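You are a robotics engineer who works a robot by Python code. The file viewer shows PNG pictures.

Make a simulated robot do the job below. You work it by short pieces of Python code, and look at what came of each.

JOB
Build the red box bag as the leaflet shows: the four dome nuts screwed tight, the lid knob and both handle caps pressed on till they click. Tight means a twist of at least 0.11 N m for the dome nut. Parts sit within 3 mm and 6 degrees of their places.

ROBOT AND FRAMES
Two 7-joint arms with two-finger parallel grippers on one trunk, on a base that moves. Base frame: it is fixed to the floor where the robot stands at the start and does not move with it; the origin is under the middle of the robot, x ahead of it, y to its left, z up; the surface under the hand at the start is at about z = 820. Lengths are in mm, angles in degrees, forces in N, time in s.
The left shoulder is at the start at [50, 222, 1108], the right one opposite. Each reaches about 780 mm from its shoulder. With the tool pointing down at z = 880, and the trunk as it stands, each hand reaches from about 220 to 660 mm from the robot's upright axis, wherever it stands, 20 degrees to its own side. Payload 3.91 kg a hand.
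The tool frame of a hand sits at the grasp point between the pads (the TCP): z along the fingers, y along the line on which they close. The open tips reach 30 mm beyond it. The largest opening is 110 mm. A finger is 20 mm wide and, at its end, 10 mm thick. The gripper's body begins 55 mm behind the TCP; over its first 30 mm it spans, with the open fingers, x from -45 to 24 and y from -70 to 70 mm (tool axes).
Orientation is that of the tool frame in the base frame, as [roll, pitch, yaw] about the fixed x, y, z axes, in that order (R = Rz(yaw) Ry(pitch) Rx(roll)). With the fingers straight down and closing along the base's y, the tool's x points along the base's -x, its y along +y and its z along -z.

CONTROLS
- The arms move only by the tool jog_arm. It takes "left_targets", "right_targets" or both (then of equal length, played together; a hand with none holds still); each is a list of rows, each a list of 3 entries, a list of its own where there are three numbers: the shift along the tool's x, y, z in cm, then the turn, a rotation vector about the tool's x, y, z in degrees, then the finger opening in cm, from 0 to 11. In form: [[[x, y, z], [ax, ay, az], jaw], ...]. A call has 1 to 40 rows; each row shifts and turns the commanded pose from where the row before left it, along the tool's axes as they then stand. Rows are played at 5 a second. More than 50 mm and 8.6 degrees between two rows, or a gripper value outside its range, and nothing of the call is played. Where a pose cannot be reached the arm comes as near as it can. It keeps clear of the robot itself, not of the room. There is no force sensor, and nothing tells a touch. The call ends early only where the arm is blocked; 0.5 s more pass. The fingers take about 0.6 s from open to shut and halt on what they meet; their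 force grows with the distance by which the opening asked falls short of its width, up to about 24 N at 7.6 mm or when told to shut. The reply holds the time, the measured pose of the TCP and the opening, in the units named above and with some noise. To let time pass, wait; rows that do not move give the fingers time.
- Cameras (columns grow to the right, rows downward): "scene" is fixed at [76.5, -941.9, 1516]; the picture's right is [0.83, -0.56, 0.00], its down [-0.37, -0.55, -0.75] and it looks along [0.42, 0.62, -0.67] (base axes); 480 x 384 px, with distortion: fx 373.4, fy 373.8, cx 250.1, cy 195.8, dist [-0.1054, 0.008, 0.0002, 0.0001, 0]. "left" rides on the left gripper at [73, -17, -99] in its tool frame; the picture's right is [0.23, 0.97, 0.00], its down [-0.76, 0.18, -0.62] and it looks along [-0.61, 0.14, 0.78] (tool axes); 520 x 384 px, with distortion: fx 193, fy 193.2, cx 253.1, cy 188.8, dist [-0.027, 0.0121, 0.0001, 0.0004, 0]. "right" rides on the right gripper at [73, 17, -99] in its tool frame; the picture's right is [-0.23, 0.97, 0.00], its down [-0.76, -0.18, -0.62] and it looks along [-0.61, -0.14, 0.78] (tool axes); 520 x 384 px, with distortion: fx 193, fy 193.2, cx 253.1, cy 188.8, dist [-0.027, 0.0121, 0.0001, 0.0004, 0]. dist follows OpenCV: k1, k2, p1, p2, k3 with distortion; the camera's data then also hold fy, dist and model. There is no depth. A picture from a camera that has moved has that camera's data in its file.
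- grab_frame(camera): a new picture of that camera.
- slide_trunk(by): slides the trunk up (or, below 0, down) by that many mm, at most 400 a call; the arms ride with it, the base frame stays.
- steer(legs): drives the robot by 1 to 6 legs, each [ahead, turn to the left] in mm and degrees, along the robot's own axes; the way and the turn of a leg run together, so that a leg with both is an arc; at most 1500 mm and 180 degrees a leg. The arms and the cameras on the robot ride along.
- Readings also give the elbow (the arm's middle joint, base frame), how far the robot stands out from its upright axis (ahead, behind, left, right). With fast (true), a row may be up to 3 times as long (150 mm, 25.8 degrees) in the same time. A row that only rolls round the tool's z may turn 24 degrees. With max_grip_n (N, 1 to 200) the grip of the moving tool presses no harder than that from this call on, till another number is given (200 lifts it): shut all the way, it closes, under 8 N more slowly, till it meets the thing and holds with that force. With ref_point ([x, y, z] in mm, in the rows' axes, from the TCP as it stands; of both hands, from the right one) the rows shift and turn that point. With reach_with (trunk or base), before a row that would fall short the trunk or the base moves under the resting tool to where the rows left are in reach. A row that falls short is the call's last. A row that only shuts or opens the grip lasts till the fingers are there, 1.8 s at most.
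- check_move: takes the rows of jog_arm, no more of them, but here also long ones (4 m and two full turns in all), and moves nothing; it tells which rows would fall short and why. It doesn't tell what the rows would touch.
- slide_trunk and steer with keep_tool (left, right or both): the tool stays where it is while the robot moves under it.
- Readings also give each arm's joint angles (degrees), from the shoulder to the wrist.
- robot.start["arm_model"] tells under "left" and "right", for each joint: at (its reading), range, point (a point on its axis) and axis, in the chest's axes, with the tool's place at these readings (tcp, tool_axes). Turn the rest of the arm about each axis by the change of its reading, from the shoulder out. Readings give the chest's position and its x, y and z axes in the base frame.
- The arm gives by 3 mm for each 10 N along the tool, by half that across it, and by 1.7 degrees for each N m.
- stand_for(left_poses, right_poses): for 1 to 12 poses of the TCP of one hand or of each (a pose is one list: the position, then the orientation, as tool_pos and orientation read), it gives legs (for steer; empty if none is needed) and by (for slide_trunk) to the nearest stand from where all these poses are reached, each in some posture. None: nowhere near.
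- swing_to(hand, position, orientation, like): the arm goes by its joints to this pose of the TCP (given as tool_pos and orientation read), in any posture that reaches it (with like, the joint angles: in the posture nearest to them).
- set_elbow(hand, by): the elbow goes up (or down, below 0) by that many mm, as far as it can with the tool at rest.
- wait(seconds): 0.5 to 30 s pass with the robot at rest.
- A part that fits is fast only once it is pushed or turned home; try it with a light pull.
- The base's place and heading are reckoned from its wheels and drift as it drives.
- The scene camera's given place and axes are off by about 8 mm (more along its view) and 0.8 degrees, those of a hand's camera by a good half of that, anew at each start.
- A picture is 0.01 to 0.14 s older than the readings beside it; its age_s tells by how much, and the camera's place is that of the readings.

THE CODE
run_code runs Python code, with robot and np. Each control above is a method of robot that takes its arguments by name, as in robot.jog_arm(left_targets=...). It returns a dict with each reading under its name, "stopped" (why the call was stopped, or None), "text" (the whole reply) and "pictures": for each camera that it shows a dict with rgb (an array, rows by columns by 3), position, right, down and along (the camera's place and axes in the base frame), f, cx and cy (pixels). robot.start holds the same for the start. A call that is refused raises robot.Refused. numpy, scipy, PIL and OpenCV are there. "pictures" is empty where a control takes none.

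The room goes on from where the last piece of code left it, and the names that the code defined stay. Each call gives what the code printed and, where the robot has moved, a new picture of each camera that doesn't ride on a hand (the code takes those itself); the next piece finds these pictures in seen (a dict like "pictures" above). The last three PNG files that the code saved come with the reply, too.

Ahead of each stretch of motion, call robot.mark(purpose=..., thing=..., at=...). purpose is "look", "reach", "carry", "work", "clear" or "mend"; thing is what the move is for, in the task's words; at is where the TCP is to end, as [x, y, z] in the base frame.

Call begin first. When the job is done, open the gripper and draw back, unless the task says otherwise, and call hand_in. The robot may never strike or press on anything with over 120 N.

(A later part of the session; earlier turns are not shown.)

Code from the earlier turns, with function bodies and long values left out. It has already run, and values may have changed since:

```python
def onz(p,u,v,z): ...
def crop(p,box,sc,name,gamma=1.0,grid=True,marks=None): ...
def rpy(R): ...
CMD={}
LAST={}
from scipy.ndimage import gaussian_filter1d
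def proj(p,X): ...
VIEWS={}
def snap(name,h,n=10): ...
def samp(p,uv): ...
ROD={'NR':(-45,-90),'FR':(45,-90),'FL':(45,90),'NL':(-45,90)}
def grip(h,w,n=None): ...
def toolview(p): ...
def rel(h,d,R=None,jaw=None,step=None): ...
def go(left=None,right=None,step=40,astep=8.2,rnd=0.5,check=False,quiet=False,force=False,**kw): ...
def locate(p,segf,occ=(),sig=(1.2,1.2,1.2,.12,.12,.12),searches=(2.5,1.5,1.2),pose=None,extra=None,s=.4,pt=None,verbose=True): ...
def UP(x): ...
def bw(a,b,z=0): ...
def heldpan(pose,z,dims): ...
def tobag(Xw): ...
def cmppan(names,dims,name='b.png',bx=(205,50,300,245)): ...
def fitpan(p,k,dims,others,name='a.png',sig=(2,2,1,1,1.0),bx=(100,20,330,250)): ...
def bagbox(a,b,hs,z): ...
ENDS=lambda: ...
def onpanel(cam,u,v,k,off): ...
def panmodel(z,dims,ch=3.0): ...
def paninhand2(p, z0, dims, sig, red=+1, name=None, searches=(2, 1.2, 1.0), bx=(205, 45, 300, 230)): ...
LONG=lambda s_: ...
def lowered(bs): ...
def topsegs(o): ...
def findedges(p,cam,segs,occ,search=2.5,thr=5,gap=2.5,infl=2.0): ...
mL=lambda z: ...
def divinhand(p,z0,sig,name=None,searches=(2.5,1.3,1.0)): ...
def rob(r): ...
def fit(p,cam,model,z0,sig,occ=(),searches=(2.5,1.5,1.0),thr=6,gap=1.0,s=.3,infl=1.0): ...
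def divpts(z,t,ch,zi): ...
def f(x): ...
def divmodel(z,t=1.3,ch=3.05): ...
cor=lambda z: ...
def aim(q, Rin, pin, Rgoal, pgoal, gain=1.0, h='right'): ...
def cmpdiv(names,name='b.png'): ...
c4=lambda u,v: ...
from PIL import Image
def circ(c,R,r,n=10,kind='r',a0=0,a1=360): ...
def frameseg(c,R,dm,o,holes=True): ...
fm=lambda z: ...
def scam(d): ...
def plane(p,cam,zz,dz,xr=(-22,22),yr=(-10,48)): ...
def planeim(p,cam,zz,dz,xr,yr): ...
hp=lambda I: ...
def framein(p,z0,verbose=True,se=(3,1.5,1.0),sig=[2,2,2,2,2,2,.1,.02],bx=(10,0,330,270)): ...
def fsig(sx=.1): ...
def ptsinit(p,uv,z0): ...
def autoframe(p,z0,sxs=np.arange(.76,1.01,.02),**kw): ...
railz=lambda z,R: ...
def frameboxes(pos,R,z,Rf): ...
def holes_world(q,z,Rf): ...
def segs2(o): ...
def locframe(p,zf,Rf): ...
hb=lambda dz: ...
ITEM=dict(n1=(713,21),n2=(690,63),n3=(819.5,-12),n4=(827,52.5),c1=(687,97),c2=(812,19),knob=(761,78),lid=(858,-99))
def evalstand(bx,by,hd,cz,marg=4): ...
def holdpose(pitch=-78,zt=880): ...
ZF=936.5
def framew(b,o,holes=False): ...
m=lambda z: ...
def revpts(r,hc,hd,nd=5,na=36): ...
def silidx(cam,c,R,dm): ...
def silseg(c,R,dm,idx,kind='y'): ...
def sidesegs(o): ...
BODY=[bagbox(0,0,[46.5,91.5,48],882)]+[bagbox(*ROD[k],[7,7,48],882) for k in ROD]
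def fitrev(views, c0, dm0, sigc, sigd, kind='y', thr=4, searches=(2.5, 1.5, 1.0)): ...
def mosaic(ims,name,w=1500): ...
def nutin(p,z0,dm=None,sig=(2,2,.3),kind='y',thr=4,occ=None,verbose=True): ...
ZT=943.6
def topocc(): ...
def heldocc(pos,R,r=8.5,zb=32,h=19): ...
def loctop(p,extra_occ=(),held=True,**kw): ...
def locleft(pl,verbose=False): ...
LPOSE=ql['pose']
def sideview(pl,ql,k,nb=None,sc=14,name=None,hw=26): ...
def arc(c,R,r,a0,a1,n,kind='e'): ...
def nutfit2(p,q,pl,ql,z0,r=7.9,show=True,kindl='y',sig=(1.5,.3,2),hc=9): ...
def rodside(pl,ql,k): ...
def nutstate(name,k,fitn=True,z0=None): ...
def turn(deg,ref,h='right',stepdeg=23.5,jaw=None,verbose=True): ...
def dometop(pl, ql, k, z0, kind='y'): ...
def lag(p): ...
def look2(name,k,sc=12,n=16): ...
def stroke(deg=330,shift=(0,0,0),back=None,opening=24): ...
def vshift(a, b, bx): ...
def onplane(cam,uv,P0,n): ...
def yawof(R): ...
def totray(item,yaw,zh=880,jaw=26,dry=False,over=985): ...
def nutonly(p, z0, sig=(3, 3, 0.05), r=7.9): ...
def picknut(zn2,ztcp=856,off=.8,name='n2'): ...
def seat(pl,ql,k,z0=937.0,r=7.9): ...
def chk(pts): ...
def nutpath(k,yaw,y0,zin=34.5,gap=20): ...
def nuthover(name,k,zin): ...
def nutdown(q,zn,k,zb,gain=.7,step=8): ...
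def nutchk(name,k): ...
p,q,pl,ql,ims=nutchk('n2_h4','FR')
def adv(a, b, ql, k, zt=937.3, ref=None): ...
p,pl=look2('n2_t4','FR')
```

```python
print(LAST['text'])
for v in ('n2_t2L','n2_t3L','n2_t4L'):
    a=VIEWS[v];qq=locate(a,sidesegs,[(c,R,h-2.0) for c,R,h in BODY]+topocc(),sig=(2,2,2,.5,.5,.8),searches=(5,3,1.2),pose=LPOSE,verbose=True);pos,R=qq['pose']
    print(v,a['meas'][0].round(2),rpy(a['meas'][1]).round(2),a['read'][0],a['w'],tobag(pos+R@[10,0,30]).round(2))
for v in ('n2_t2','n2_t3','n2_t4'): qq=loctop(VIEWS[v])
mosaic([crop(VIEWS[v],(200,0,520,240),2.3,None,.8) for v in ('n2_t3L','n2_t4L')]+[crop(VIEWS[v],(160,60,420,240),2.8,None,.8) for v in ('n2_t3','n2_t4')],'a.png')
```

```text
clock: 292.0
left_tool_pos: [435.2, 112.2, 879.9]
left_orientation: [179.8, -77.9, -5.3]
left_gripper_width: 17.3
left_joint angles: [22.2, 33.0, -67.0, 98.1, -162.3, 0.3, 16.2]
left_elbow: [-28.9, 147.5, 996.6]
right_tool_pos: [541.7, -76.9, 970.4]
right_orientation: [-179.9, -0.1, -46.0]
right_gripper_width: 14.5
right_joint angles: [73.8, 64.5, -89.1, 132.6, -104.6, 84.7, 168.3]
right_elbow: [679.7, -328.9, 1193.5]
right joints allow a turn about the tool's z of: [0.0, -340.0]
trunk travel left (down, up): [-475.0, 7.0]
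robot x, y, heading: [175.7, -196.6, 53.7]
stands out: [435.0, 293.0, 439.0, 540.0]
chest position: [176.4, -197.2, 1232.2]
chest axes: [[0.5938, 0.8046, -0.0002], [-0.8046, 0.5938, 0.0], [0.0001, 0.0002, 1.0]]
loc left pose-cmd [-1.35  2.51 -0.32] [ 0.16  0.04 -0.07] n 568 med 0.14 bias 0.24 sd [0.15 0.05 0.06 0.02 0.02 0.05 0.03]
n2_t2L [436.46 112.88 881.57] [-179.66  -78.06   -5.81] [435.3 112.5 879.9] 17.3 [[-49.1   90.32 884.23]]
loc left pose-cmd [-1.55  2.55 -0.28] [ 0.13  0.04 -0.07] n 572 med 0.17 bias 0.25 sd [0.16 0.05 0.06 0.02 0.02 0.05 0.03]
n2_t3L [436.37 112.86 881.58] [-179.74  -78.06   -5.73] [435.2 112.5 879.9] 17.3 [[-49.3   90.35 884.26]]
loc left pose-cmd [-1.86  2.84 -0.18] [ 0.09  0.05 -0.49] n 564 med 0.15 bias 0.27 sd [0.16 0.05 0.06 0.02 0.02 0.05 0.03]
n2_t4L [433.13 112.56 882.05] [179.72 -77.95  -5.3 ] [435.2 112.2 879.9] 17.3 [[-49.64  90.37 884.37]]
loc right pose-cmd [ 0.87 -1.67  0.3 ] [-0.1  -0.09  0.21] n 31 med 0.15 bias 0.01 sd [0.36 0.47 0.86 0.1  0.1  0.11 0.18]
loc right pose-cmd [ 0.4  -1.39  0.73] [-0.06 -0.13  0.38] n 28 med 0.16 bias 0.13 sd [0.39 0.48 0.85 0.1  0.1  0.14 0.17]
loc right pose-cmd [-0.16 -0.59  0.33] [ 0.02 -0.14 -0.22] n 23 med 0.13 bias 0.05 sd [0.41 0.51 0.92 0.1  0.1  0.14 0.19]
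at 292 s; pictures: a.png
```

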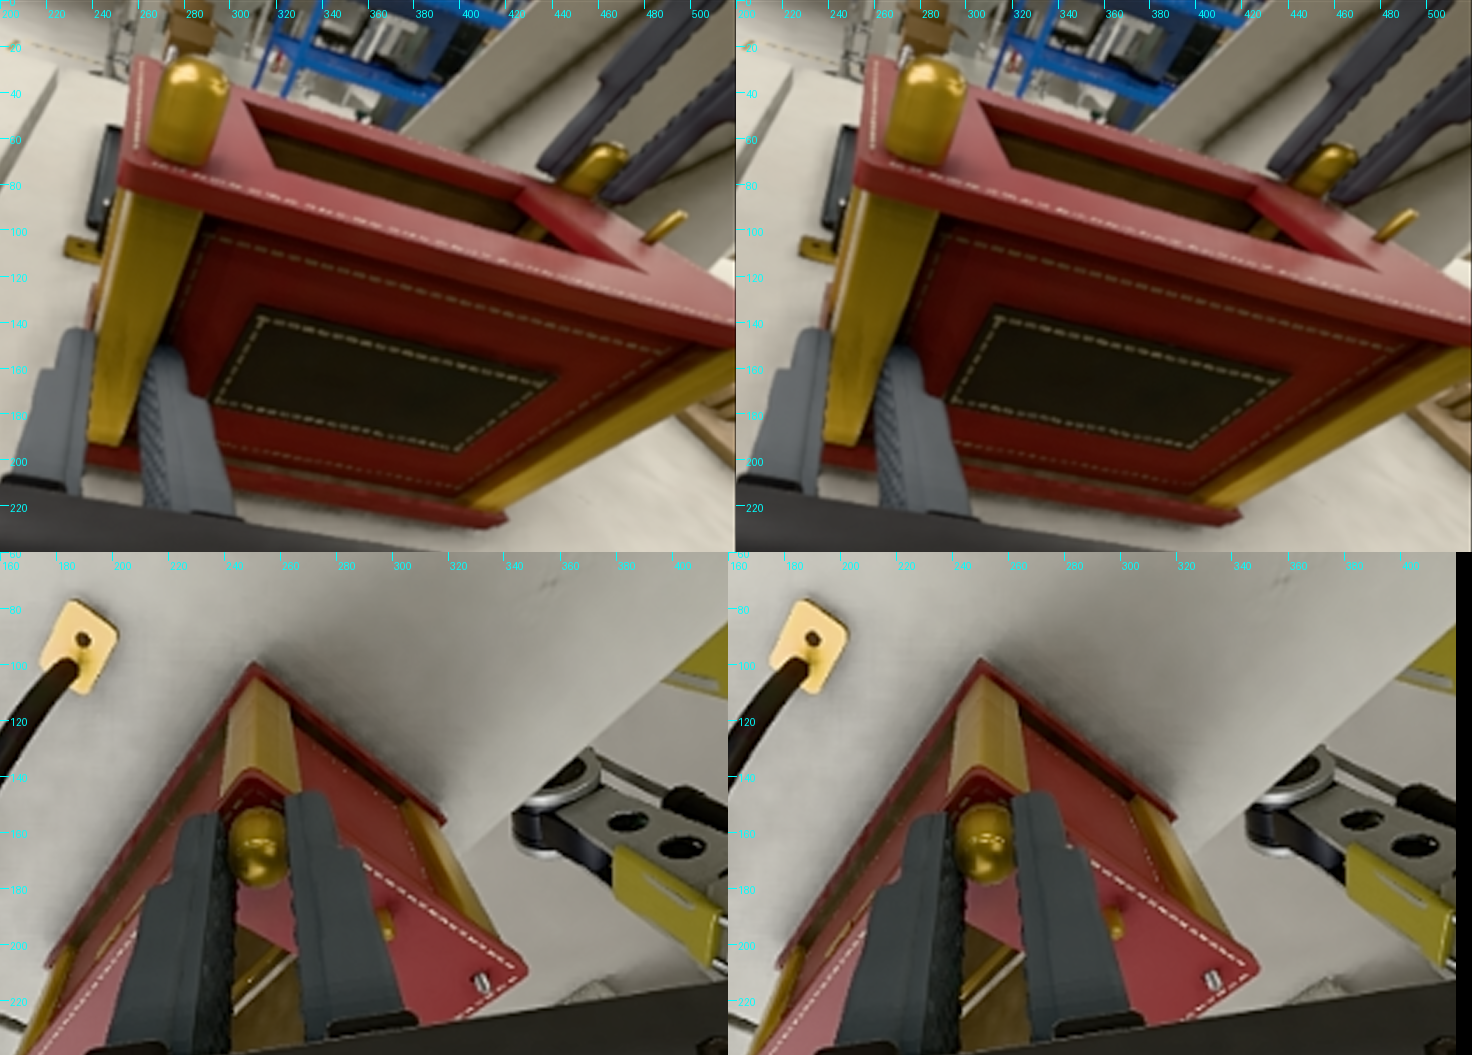

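```python
def locleft(pl,verbose=False):
    q=locate(pl,sidesegs,[(c,R,h-2.0) for c,R,h in BODY]+topocc(),sig=(2,2,2,.5,.5,.8),searches=(4,2,1.2),pose=LPOSE,verbose=verbose);return q
def nutheight(name,k,ref=None,z0=937.):
    pl=VIEWS[name];ql=locleft(pl);c=bw(*ROD[k],0);d=ql['position']-c;d[2]=0;d/=np.linalg.norm(d);t=np.array([-d[1],d[0],0])
    ss,zs=np.meshgrid(np.arange(-12,12,.2),np.arange(966,930,-.2))
    im=samp(pl,proj(ql,c+np.outer(ss.ravel(),t)+np.outer(zs.ravel(),[0,0,1]))).reshape(*ss.shape,3)
    prof=im[:,45:75].mean(1);y=(prof@[.5,.5,-1]);g=np.gradient(gaussian_filter1d(y,2));i=g[15:90].argmax()+15
    a=(g[i-1]-g[i+1])/(2*(g[i-1]-2*g[i]+g[i+1]));top=966-.2*(i+a)
    L_=im.mean(2);L_[:15]=0;L_[110:]=0;L_[:,:25]=0;L_[:,95:]=0;w=np.clip(im[:,:,0]-(im[15:110,25:95,0].max()-45),0,None)*(L_>0)*(im[:,:,0]-im[:,:,2]>45)
    print(name,'top',round(top,2),'highlight z',round((w*zs).sum()/w.sum(),2),'s',round((w*ss).sum()/w.sum(),2))
    return Image.fromarray(np.clip(im,0,255).astype(np.uint8)).resize((300,450),Image.BICUBIC)
ims=[nutheight(v,'FR') for v in ('n2_h4L','n2_t1bL','n2_t2L','n2_t3L','n2_t4L')]+[nutheight(v,'NL') for v in ('n1_t1L','n1_t2L','n1_t3L','n1_t4L','n2_t4L')]
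mosaic(ims,'a.png')
```

```text
n2_h4L top 955.53 highlight z 953.35 s -1.61
n2_t1bL top 954.95 highlight z 952.9 s -1.24
n2_t2L top 954.33 highlight z 952.1 s -1.33
n2_t3L top 953.7 highlight z 951.38 s -1.47
n2_t4L top 952.87 highlight z 950.83 s -1.3
n1_t1L top 954.78 highlight z 952.81 s -4.21
n1_t2L top 955.83 highlight z 952.32 s -4.14
n1_t3L top 955.17 highlight z 951.67 s -3.91
n1_t4L top 954.72 highlight z 951.4 s -3.72
n2_t4L top 954.65 highlight z 951.76 s -2.8
at 292 s; pictures: a.png
```

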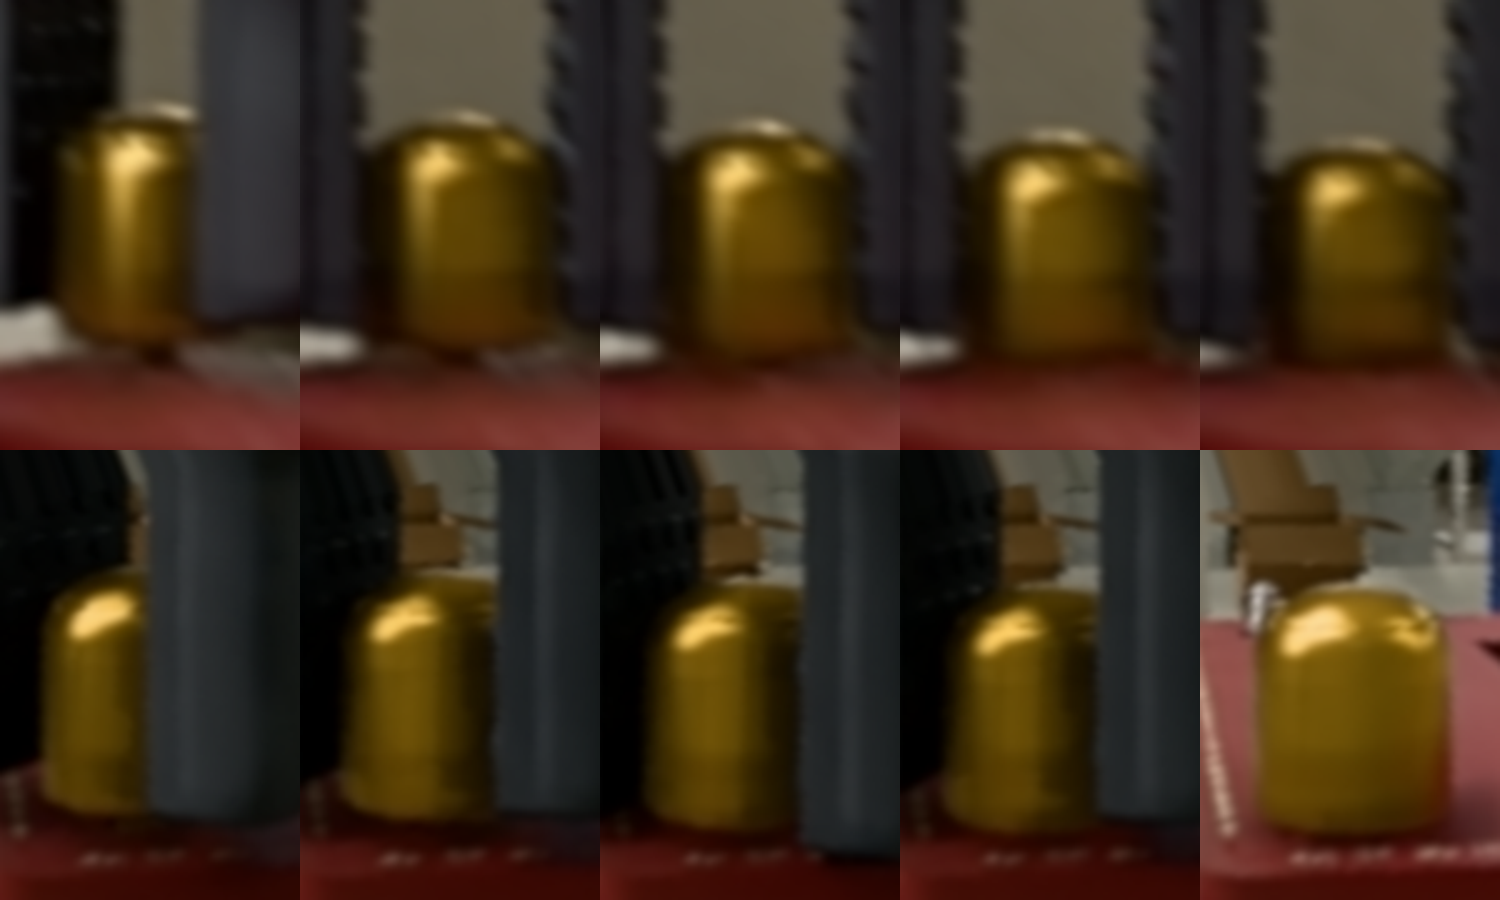

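```python
stroke(332,shift=(0,0,.4))
p,pl=look2('n2_t5','FR');print(LAST['right_elbow'],LAST['left_tool_pos'],LAST['left_orientation'])
ql=locleft(pl,True)
mosaic([nutheight(v,'FR') for v in ('n2_t3L','n2_t4L','n2_t5L')]+[crop(VIEWS[v],(220,130,290,200),7,None,.8) for v in ('n2_t3','n2_t4','n2_t5')],'a.png')
```

```text
right at [540.9  -76.72 971.11] rpy [179.71  -0.24 -45.87] err [-0.32 -0.98 -0.01] aerr [-0.37, 0.04, 0.13] w 14.8 q [74.6, 64.1, -89.8, 132.6, -104.0, 84.9, 168.5]
t 299.5 chest [176.2, -197.6, 1232.5] stopped: None
n2_t5 (array([-0.37,  0.04,  0.13]), array([-0.32, -0.98, -0.01])) left [433.18 112.62 882.05]
[678.9, -331.4, 1194.0] [435.3, 112.2, 879.9] [-179.9, -78.0, -5.6]
loc left pose-cmd [-1.87  2.61 -0.29] [ 0.11 -0.   -0.03] n 567 med 0.15 bias 0.23 sd [0.16 0.05 0.06 0.02 0.02 0.05 0.03]
n2_t3L top 953.7 highlight z 951.38 s -1.47
n2_t4L top 952.87 highlight z 950.83 s -1.3
n2_t5L top 952.59 highlight z 950.55 s -1.04
at 299 s; pictures: scene, a.png
```

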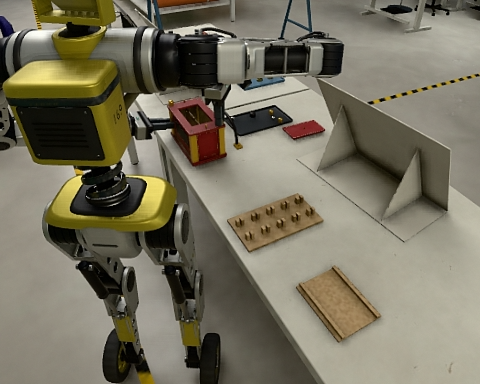

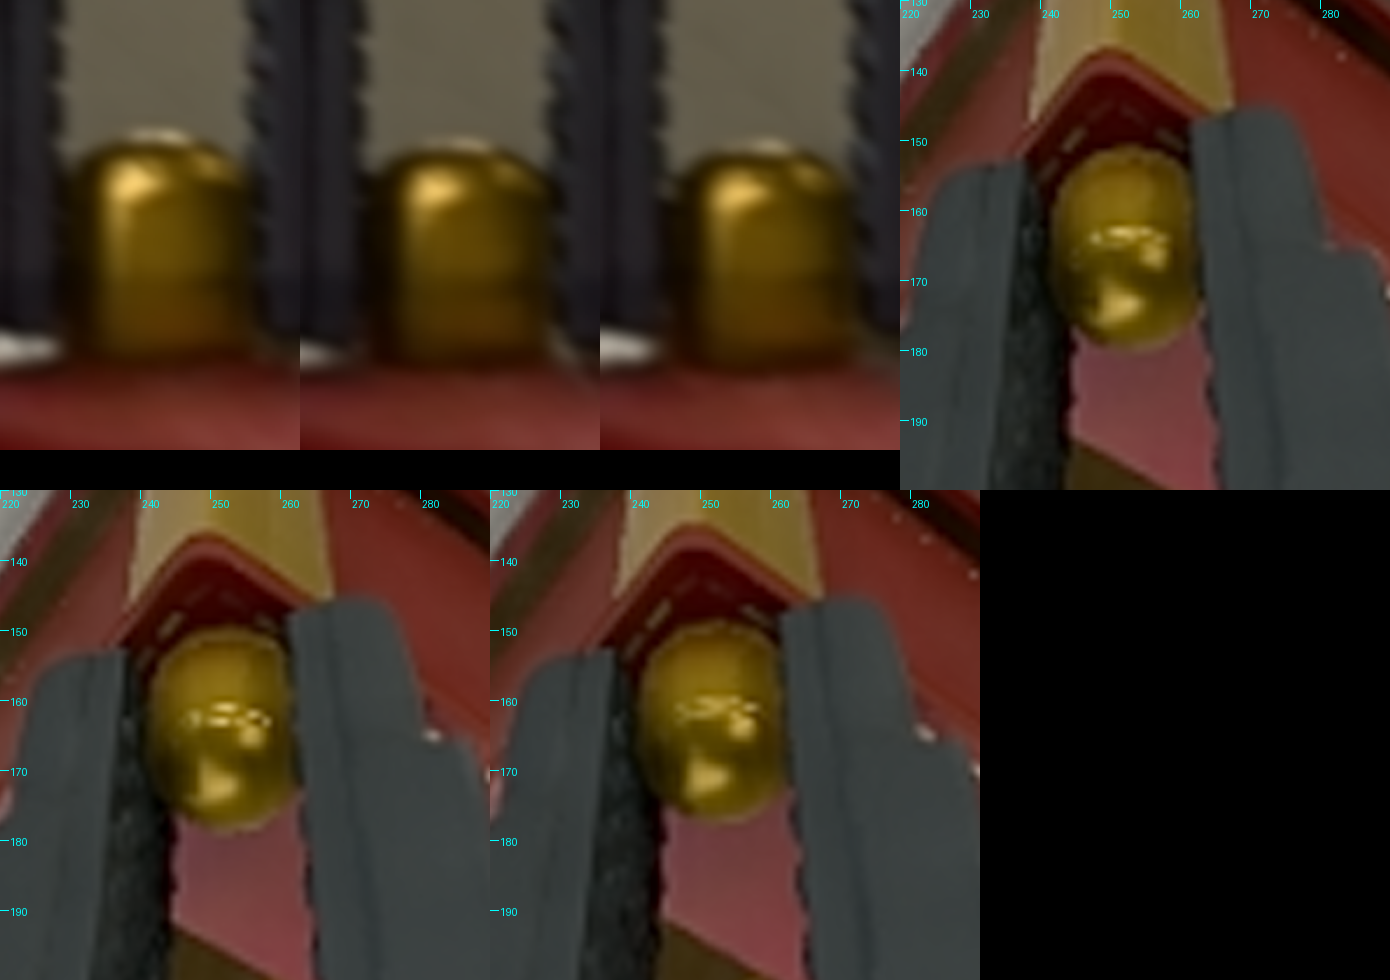

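```python
print(robot.check_move(right_targets=[[[0,0,0],[0,0,.8],0]]*3)['text'])
turn(2.4,None,stepdeg=.8)
p,pl=look2('n2_t5b','FR');q=loctop(p);q=loctop(VIEWS['n2_t5']);ql=locleft(pl,True)
```

```text
every row is in reach
right at [541.31 -77.35 972.22] rpy [179.81  -0.25 -47.8 ] err [ 0.08 -1.61  1.1 ] aerr [-0.32, -0.03, 0.6] w 14.7 q [74.4, 64.1, -89.6, 132.5, -104.1, 85.0, 170.5]
t 300.3 chest [176.2, -197.7, 1232.5] stopped: None
n2_t5b (array([-0.32, -0.03,  0.6 ]), array([ 0.08, -1.61,  1.1 ])) left [433.17 112.64 882.05]
loc right pose-cmd [-0.59 -0.19  1.  ] [-0.33 -0.04  0.78] n 24 med 0.06 bias 0.05 sd [0.4  0.52 0.98 0.1  0.1  0.15 0.2 ]
loc right pose-cmd [-0.63 -0.02  0.54] [-0.3  -0.03  0.4 ] n 31 med 0.15 bias -0.05 sd [0.45 0.51 0.97 0.1  0.1  0.13 0.2 ]
loc left pose-cmd [-1.8   2.61 -0.33] [ 0.12 -0.01 -0.06] n 570 med 0.15 bias 0.25 sd [0.16 0.05 0.06 0.02 0.02 0.05 0.03]
at 300 s; pictures: scene
```

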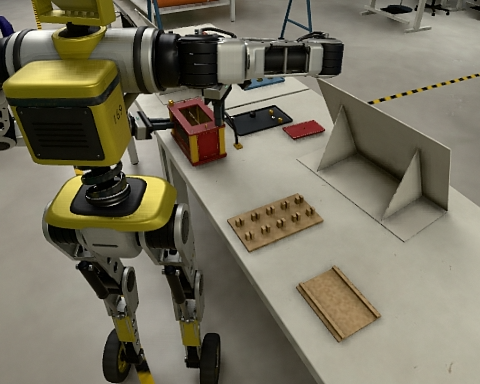

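```python
NUTON=['NL','FR']
w=totray('n3',85,over=975)
go(right=w,check=True)
robot.mark(purpose='clear',thing='dome nut',at=[541,-76,1000])
grip('right',26)
robot.mark(purpose='reach',thing='dome nut',at=[*np.round(ITEM['n3']),857])
go(right=w)
def hoverfit(name,item):
    p=snap(name,'right');zt=((np.array([*ITEM[item],823.6])-p['meas'][0])@p['meas'][1])
    zn2,I=nutin(p,zt,sig=(3,3,.05));print(zt,LAST['right_elbow'])
    mosaic([I,crop(p,(130,60,400,250),3.2,None,gamma=.6)],'a.png');return zn2
zn2=hoverfit('n3_h','n3')
```

```text
0.0 [ 79.  65. -88. 133. -99.  88. 147.] [ 679. -329. 1205.] | 0.0 [ 81.  67. -88. 123. -96.  87.  98.] [ 678. -340. 1212.] | 0.0 [ 79.  66. -90. 111. -98.  82.  52.] [ 678. -335. 1206.] | 0.1 [ 77.  51. -91.  63. -92.  77. -13.] [ 678. -261. 1187.] | 0.2 [ 72.  46. -91.  54. -92.  71. -24.] [ 671. -241. 1164.] | 
22 rows; every row is in reach
right at [541.55 -75.55 971.76] rpy [-179.7    -0.26  -48.34] err [0.33 0.19 0.64] aerr [0.01, -0.39, 0.06] w 25.9 q [74.4, 64.2, -89.6, 132.8, -104.6, 84.8, 171.2]
t 300.8 chest [176.3, -197.4, 1232.5] stopped: None
right at [820.1  -12.67 881.23] rpy [-179.89   -0.24   85.13] err [ 0.12 -0.32  1.23] aerr [0.25, 0.09, 0.13] w 25.9 q [70.6, 47.1, -89.2, 54.4, -92.8, 71.3, -24.0]
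t 305.6 chest [176.5, -197.0, 1235.4] stopped: None
in hand [-1.08  1.04 57.62] 84 0.2
[ 0.07 -0.03 57.63] [671.3, -244.2, 1163.9]
at 306 s; pictures: scene, a.png
```

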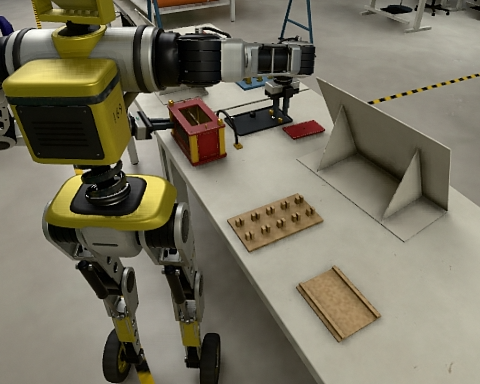

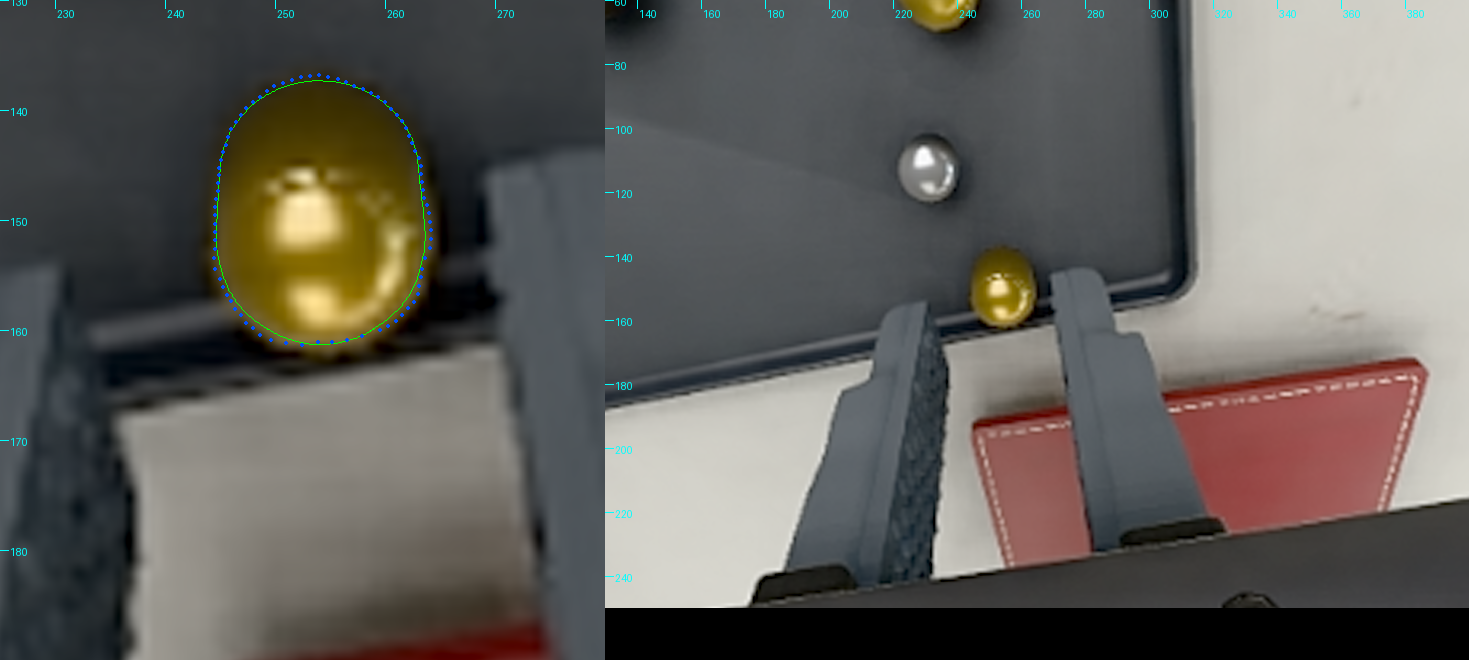

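```python
p=VIEWS['n3_h'];q=toolview(p);zt=p['meas'][0][2]
print('rim outer',onz(q,255,163.5,zt-828),'rim foot',onz(q,238,159.5,zt-822.5))
z,I=picknut(zn2,857.3,off=-.3,name='n3');mosaic([I,crop(VIEWS['n3_s'],(200,110,310,210),7,None,gamma=.6)],'a.png')
```

```text
rim outer [-15.13  -1.3   53.23] rim foot [-11.02 -15.58  58.73]
right at [821.44 -12.7  858.39] rpy [-179.83   -0.05   85.18] err [0.68 0.33 1.09] aerr [0.06, 0.17, 0.18] w 25.9 q [68.3, 44.7, -89.2, 50.3, -92.5, 69.0, -25.7]
t 306.6 chest [176.5, -196.9, 1235.4] stopped: None
right at [821.43 -12.8  858.29] rpy [-179.83   -0.05   85.17] err [0.67 0.24 0.99] aerr [0.06, 0.17, 0.17] w 14.5 q [68.3, 44.7, -89.2, 50.2, -92.5, 69.0, -25.7]
t 307.2 chest [176.5, -196.9, 1235.4] stopped: None
in hand [-1.3  -0.53 34.68] 42 0.37
at 307 s; pictures: scene, a.png
```

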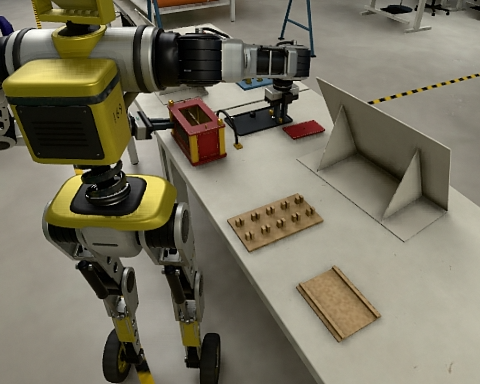

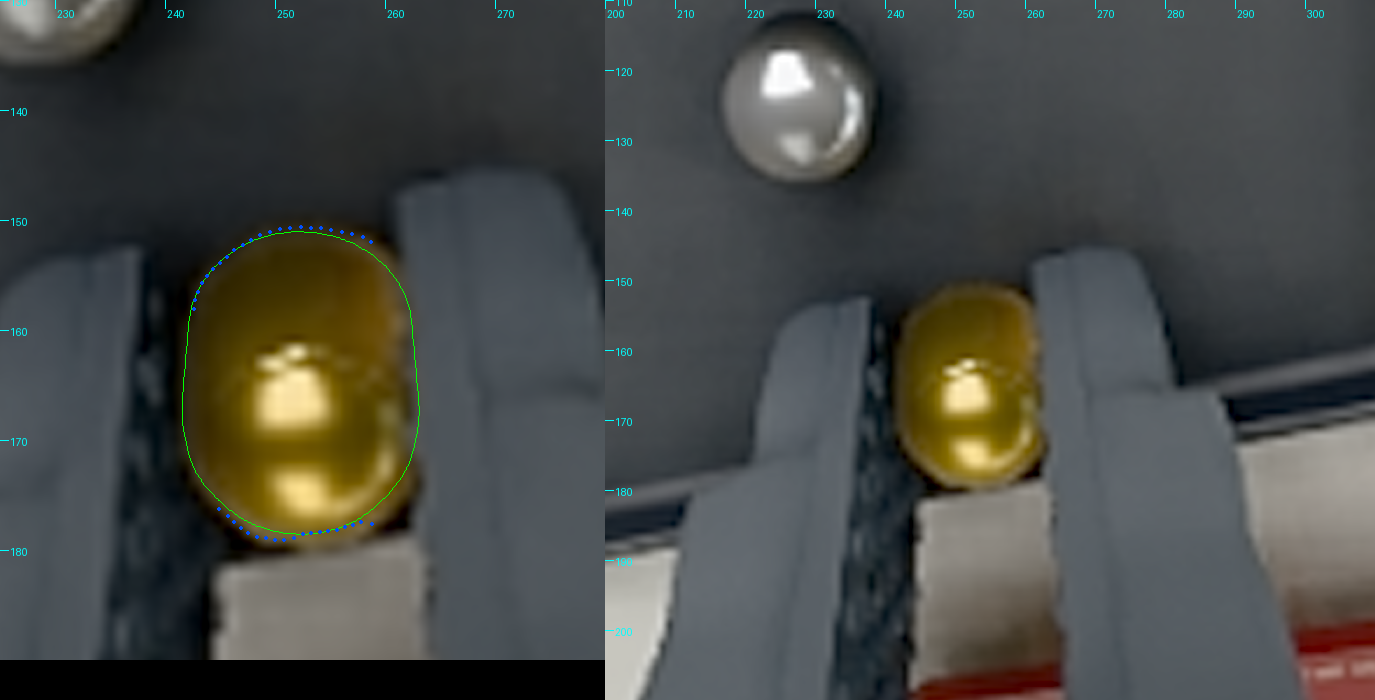

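```python
path=nutpath('NR',312,85,zin=35.8,gap=20)
robot.mark(purpose='carry',thing='dome nut',at=bw(*ROD['NR'],973).round(0).tolist())
go(right=path,check=True)
go(right=path,astep=14,fast=True,force=True)
print(LAST['right_elbow'])
p,q,zn,ims=nuthover('n3_h2','NR',35.8);mosaic(ims,'a.png')
```

```text
0.1 [ 72.  48. -89.  56. -93.  73. -23.] | 0.0 [ 80.  63. -91. 106. -97.  82. -56.] | 0.0 [  84.   60.  -93.  130.  -97.   86. -131.] | 1.5 [  84.   48.  -96.  140. -100.   87. -166.] | 
31 rows; every row is in reach
right at [451.71 -68.3  998.61] rpy [-179.89   -0.1   -47.8 ] err [ 0.25 -1.39 -0.79] aerr [-0.0, -0.15, 0.2] w 14.5 q [85.1, 48.4, -96.6, 141.1, -100.2, 86.2, -165.4]
t 311.7 chest [176.5, -195.6, 1233.2] stopped: None
[680.8, -244.2, 1210.6]
loc right pose-cmd [-0.22 -0.78  0.37] [ 0.2  -0.14  0.28] n 243 med 0.11 bias -0.13 sd [0.21 0.1  0.34 0.1  0.1  0.05 0.05]
nut in hand [-1.91 -0.08 35.8 ] 22 bottom in bag [[-46.43 -89.33 963.98]]
at 312 s; pictures: scene, a.png
```

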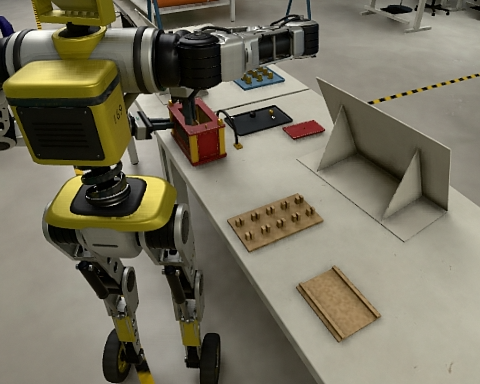

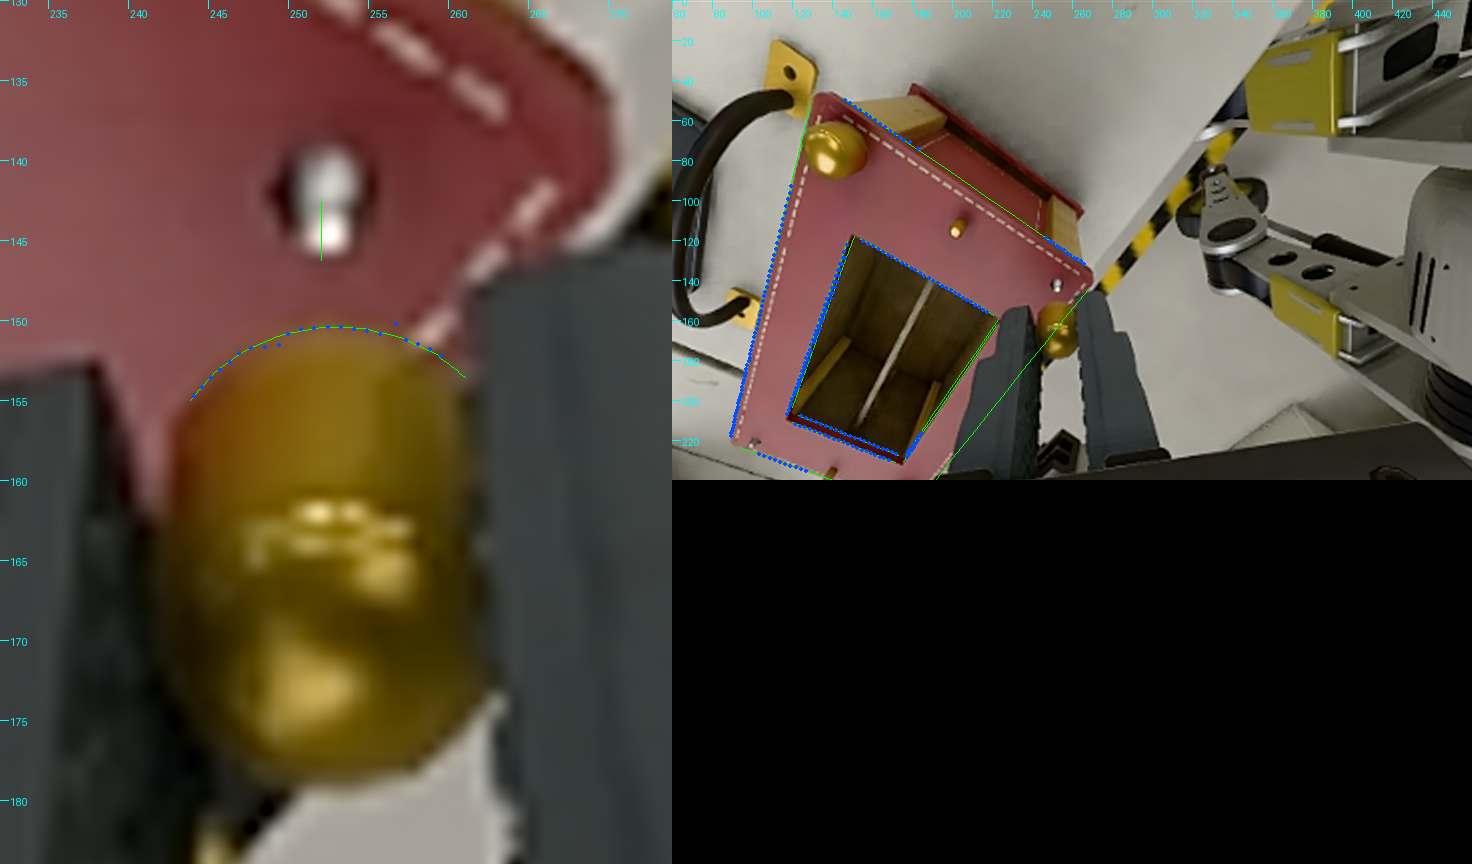

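```python
pos,R=q['pose'];rodw=onz(q,252.6,145.0,ZT);print(tobag(rodw));rb=tobag(rodw)[0]
e=np.r_[rodw[:2],ZT+2.5]-(pos+R@zn);print(e);e[:2]*=.8
go(right=[rel('right',np.r_[e[:2],e[2]*.5]),rel('right',e)],step=8,rnd=0)
p,q,pl,ql,ims=nutchk('n3_h3','NR');mosaic(ims,'a.png')
```

```text
[[-44.69 -91.18 943.6 ]]
[  1.56  -2.01 -17.88]
right at [451.97 -69.72 981.33] rpy [-179.88   -0.16  -48.03] err [-0.73 -1.2  -0.19] aerr [-0.04, -0.2, -0.03] w 14.5 q [82.6, 48.8, -98.8, 140.5, -104.4, 84.9, -165.6]
t 312.5 chest [176.5, -195.6, 1233.3] stopped: None
loc right pose-cmd [ 0.11 -0.68 -0.02] [ 0.19 -0.17  0.06] n 220 med 0.13 bias -0.12 sd [0.18 0.09 0.33 0.1  0.09 0.06 0.06]
bottom in bag [[-44.7  -90.67 945.71]] cmd z 945.72
at 313 s; pictures: scene, a.png
```

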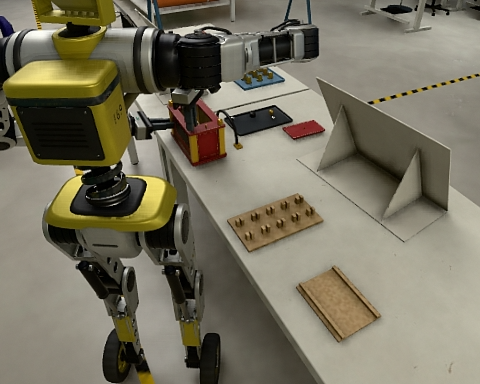

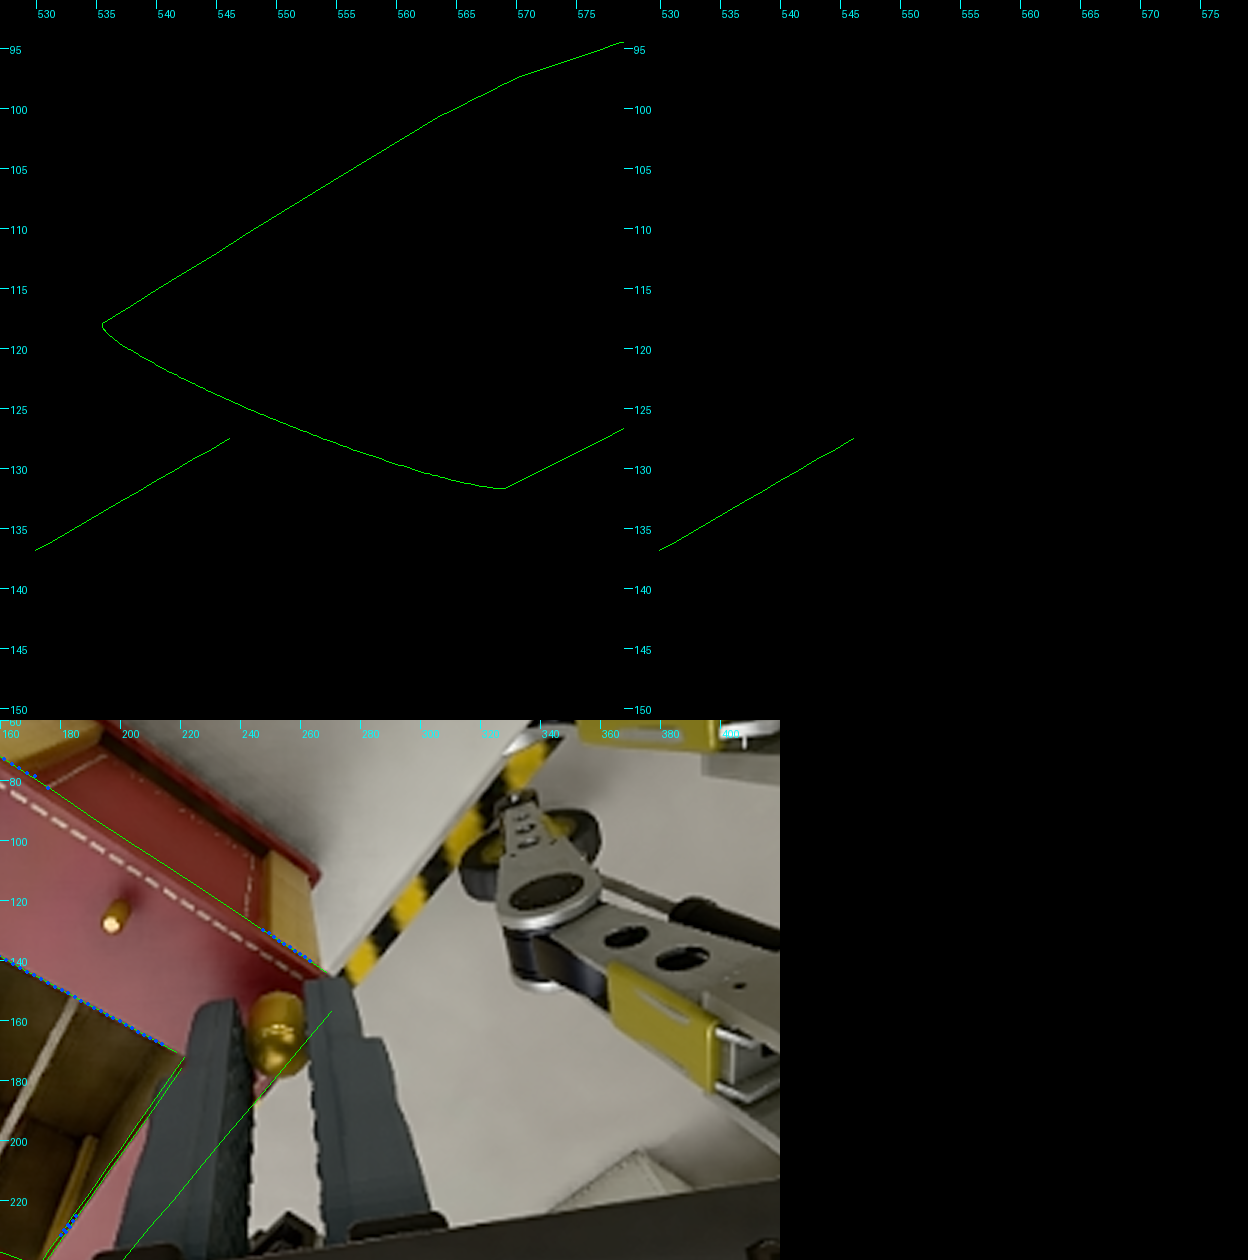

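```python
go(right=[rel('right',[0,-.1,-8.8])],step=2,rnd=0)
p=snap('n3_h4','right',14);q=loctop(p);b=tobag(q['pose'][0]+q['pose'][1]@zn)[0];print(b,(p['cmd'][0]+p['cmd'][1]@zn)[2])
assert 937.6<b[2]<940.3,b
robot.mark(purpose='work',thing='dome nut',at=bw(*ROD['NR'],971).round(0).tolist())
turn(333,(-1.0,0))
p=snap('n3_t1','right',16);q=loctop(p);print(lag(p),tobag(q['pose'][0]+q['pose'][1]@zn))
mosaic([crop(VIEWS[v],(200,110,310,210),6.5,None,.8) for v in ('n3_h4','n3_t1')],'a.png')
```

```text
right at [453.11 -69.27 973.95] rpy [-179.68    0.04  -47.97] err [ 0.41 -0.64  1.23] aerr [0.25, -0.21, 0.03] w 14.5 q [81.6, 48.7, -99.6, 140.2, -106.2, 84.2, -165.6]
t 313.7 chest [176.2, -195.6, 1233.4] stopped: None
loc right pose-cmd [-0.34 -0.16  1.71] [ 0.37 -0.18  0.06] n 193 med 0.14 bias -0.11 sd [0.19 0.1  0.37 0.12 0.09 0.06 0.07]
[-45.19 -90.18 938.64] 936.9238324502409
right at [452.88 -70.01 973.45] rpy [-179.66    0.04  -20.98] err [-0.09 -1.77  0.73] aerr [0.33, -0.09, 0.02] w 14.5 q [52.7, 47.0, -70.2, 140.0, -113.1, 102.7, 160.4]
t 317.1 chest [176.1, -195.6, 1233.4] stopped: None
loc right pose-cmd [-0.44  0.05  1.32] [ 0.2  -0.41  0.06] n 400 med 0.14 bias -0.17 sd [0.13 0.05 0.13 0.04 0.12 0.03 0.03]
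(array([ 0.33, -0.09,  0.02]), array([-0.09, -1.77,  0.73])) [[-45.39 -90.43 938.24]]
at 317 s; pictures: scene, a.png
```

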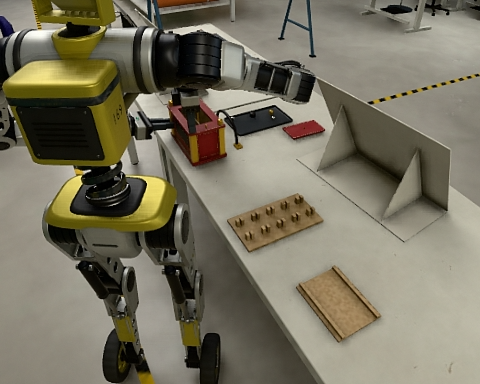

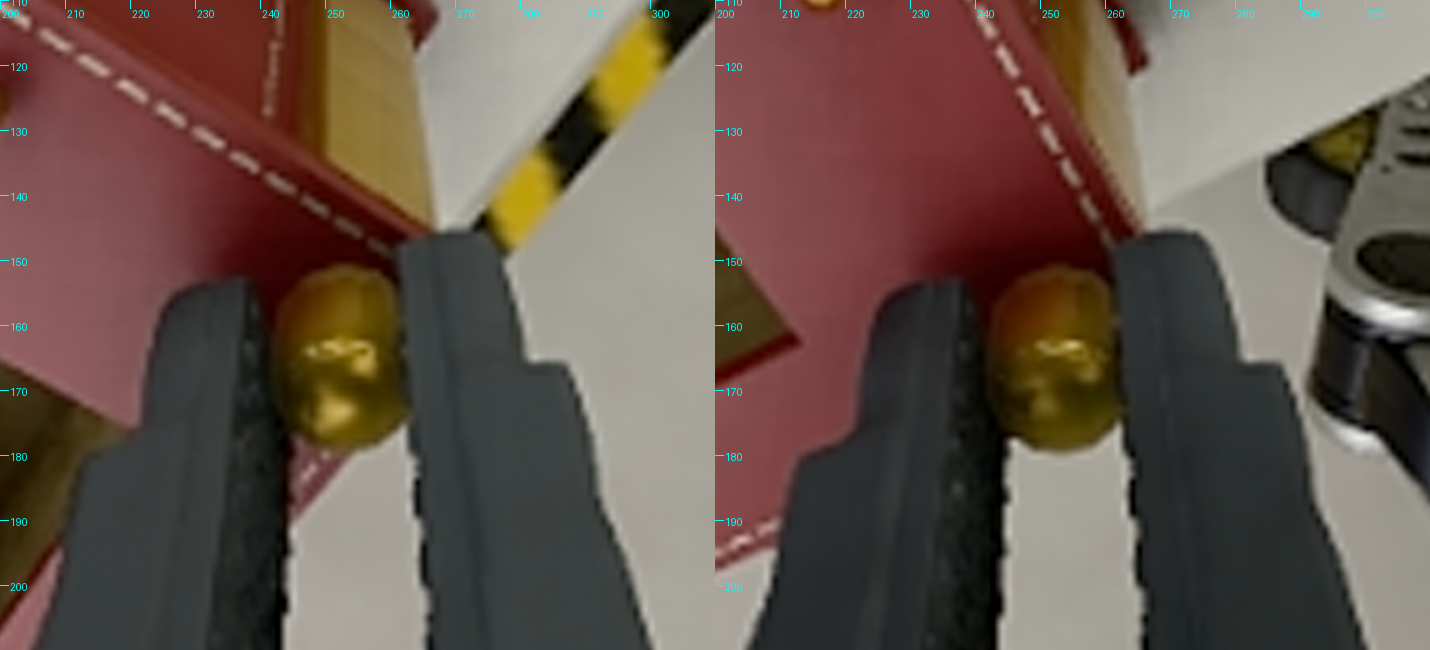

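```python
print(LAST['right_elbow'])
Rc=CMD['right'][1]
stroke(305,shift=Rc@[-1.0,0,0]+[0,-.2,-2.0],back=320);print(LAST['right_elbow'])
p=snap('n3_t2','right',16);q=loctop(p)
stroke(305);p=snap('n3_t3','right',16);q=loctop(p);print(LAST['right_elbow'])
stroke(305,shift=(0,0,-.8));p=snap('n3_t4','right',16);q=loctop(p);print(LAST['right_elbow'])
mosaic([crop(VIEWS[v],(210,115,290,195),6,None,.8) for v in ('n3_t2','n3_t3','n3_t4')],'a.png')
```

```text
[652.5, -268.7, 1107.8]
right at [453.   -69.11 969.64] rpy [-179.92    0.02   -5.85] err [ 0.97 -1.03 -1.08] aerr [0.08, 0.01, 0.15] w 14.8 q [54.1, 47.5, -72.6, 139.6, -113.2, 101.0, 145.6]
t 324.4 chest [176.3, -196.3, 1234.1] stopped: None
[658.3, -269.0, 1107.5]
loc right pose-cmd [ 0.23  0.6  -0.56] [-0.01 -0.45 -0.06] n 408 med 0.1 bias -0.14 sd [0.09 0.05 0.11 0.03 0.1  0.03 0.03]
right at [451.99 -69.02 970.38] rpy [-179.9    -0.04   -6.06] err [-0.04 -0.94 -0.34] aerr [0.09, -0.05, -0.06] w 14.8 q [54.6, 47.4, -73.0, 139.8, -113.1, 100.9, 146.2]
t 331.5 chest [177.0, -195.7, 1233.1] stopped: None
loc right pose-cmd [-0.52  0.53 -0.28] [ 0.09 -0.59 -0.29] n 433 med 0.13 bias -0.16 sd [0.09 0.04 0.11 0.03 0.1  0.03 0.02]
[657.7, -268.4, 1112.6]
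right at [453.55 -67.71 970.31] rpy [-179.87   -0.18   -5.64] err [1.52 0.37 0.39] aerr [0.11, -0.19, 0.36] w 14.8 q [54.9, 47.5, -73.3, 139.7, -113.0, 100.7, 145.8]
t 339.0 chest [177.0, -195.7, 1233.1] stopped: None
loc right pose-cmd [-0.24  0.57 -0.12] [ 0.09 -0.74  0.25] n 402 med 0.1 bias -0.12 sd [0.1  0.05 0.11 0.03 0.1  0.03 0.03]
[655.6, -266.1, 1114.7]
at 339 s; pictures: scene, a.png
```

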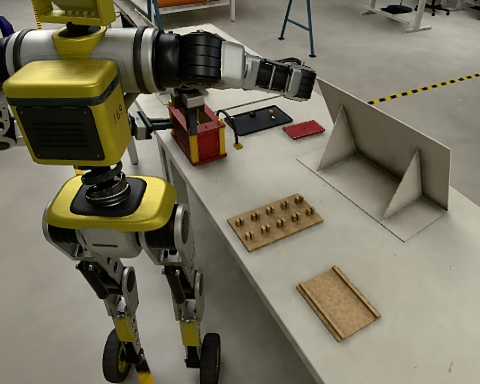

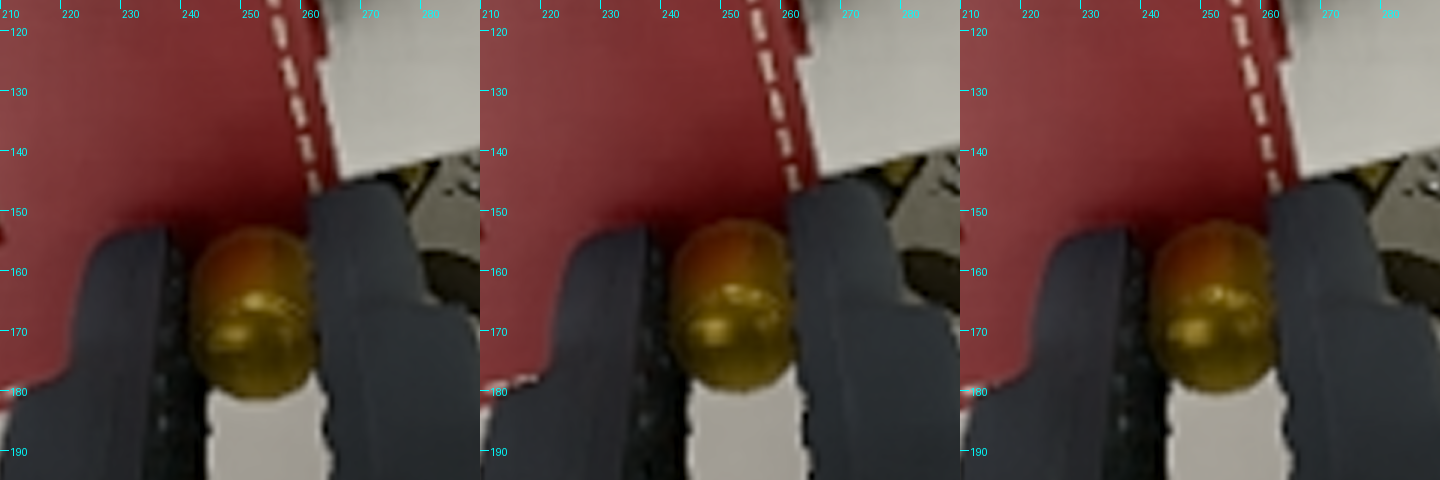

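```python
stroke(305,shift=(0,0,-.4));p=snap('n3_t5','right',16);q=loctop(p)
turn(3,None,stepdeg=1.0);p=snap('n3_t5b','right',16);q=loctop(p);print(lag(p))
pl=snap('n3_t5L','left',16);ql=locleft(pl,True)
mosaic([crop(VIEWS[v],(210,115,290,195),6,None,.8) for v in ('n3_t4','n3_t5')]+[crop(pl,(230,0,520,240),3,None,.8)],'a.png')
```

```text
right at [453.3  -69.41 969.61] rpy [179.86  -0.19  -6.02] err [ 1.26 -1.32  0.09] aerr [-0.15, -0.18, -0.02] w 15.0 q [55.2, 47.3, -73.2, 139.6, -112.6, 101.1, 146.3]
t 346.1 chest [177.1, -195.8, 1232.6] stopped: None
loc right pose-cmd [-0.31 -1.88  0.93] [ 0.09 -0.99 -0.08] n 338 med 0.11 bias -0.14 sd [0.12 0.06 0.14 0.06 0.14 0.03 0.03]
right at [450.92 -70.08 970.05] rpy [-179.8     0.07   -8.46] err [-1.11 -2.    0.53] aerr [0.21, 0.04, 0.54] w 14.9 q [54.8, 47.4, -72.9, 139.8, -112.9, 100.9, 148.7]
t 347.5 chest [176.8, -196.0, 1232.6] stopped: None
loc right pose-cmd [-0.89 -2.18  0.12] [ 0.89 -1.07  0.24] n 388 med 0.24 bias 0.07 sd [0.11 0.06 0.15 0.05 0.12 0.04 0.03]
(array([0.21, 0.04, 0.54]), array([-1.11, -2.  ,  0.53]))
loc left pose-cmd [-2.4   2.64 -0.1 ] [0.09 0.04 0.12] n 571 med 0.15 bias 0.19 sd [0.15 0.04 0.06 0.02 0.02 0.05 0.03]
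at 348 s; pictures: scene, a.png
```

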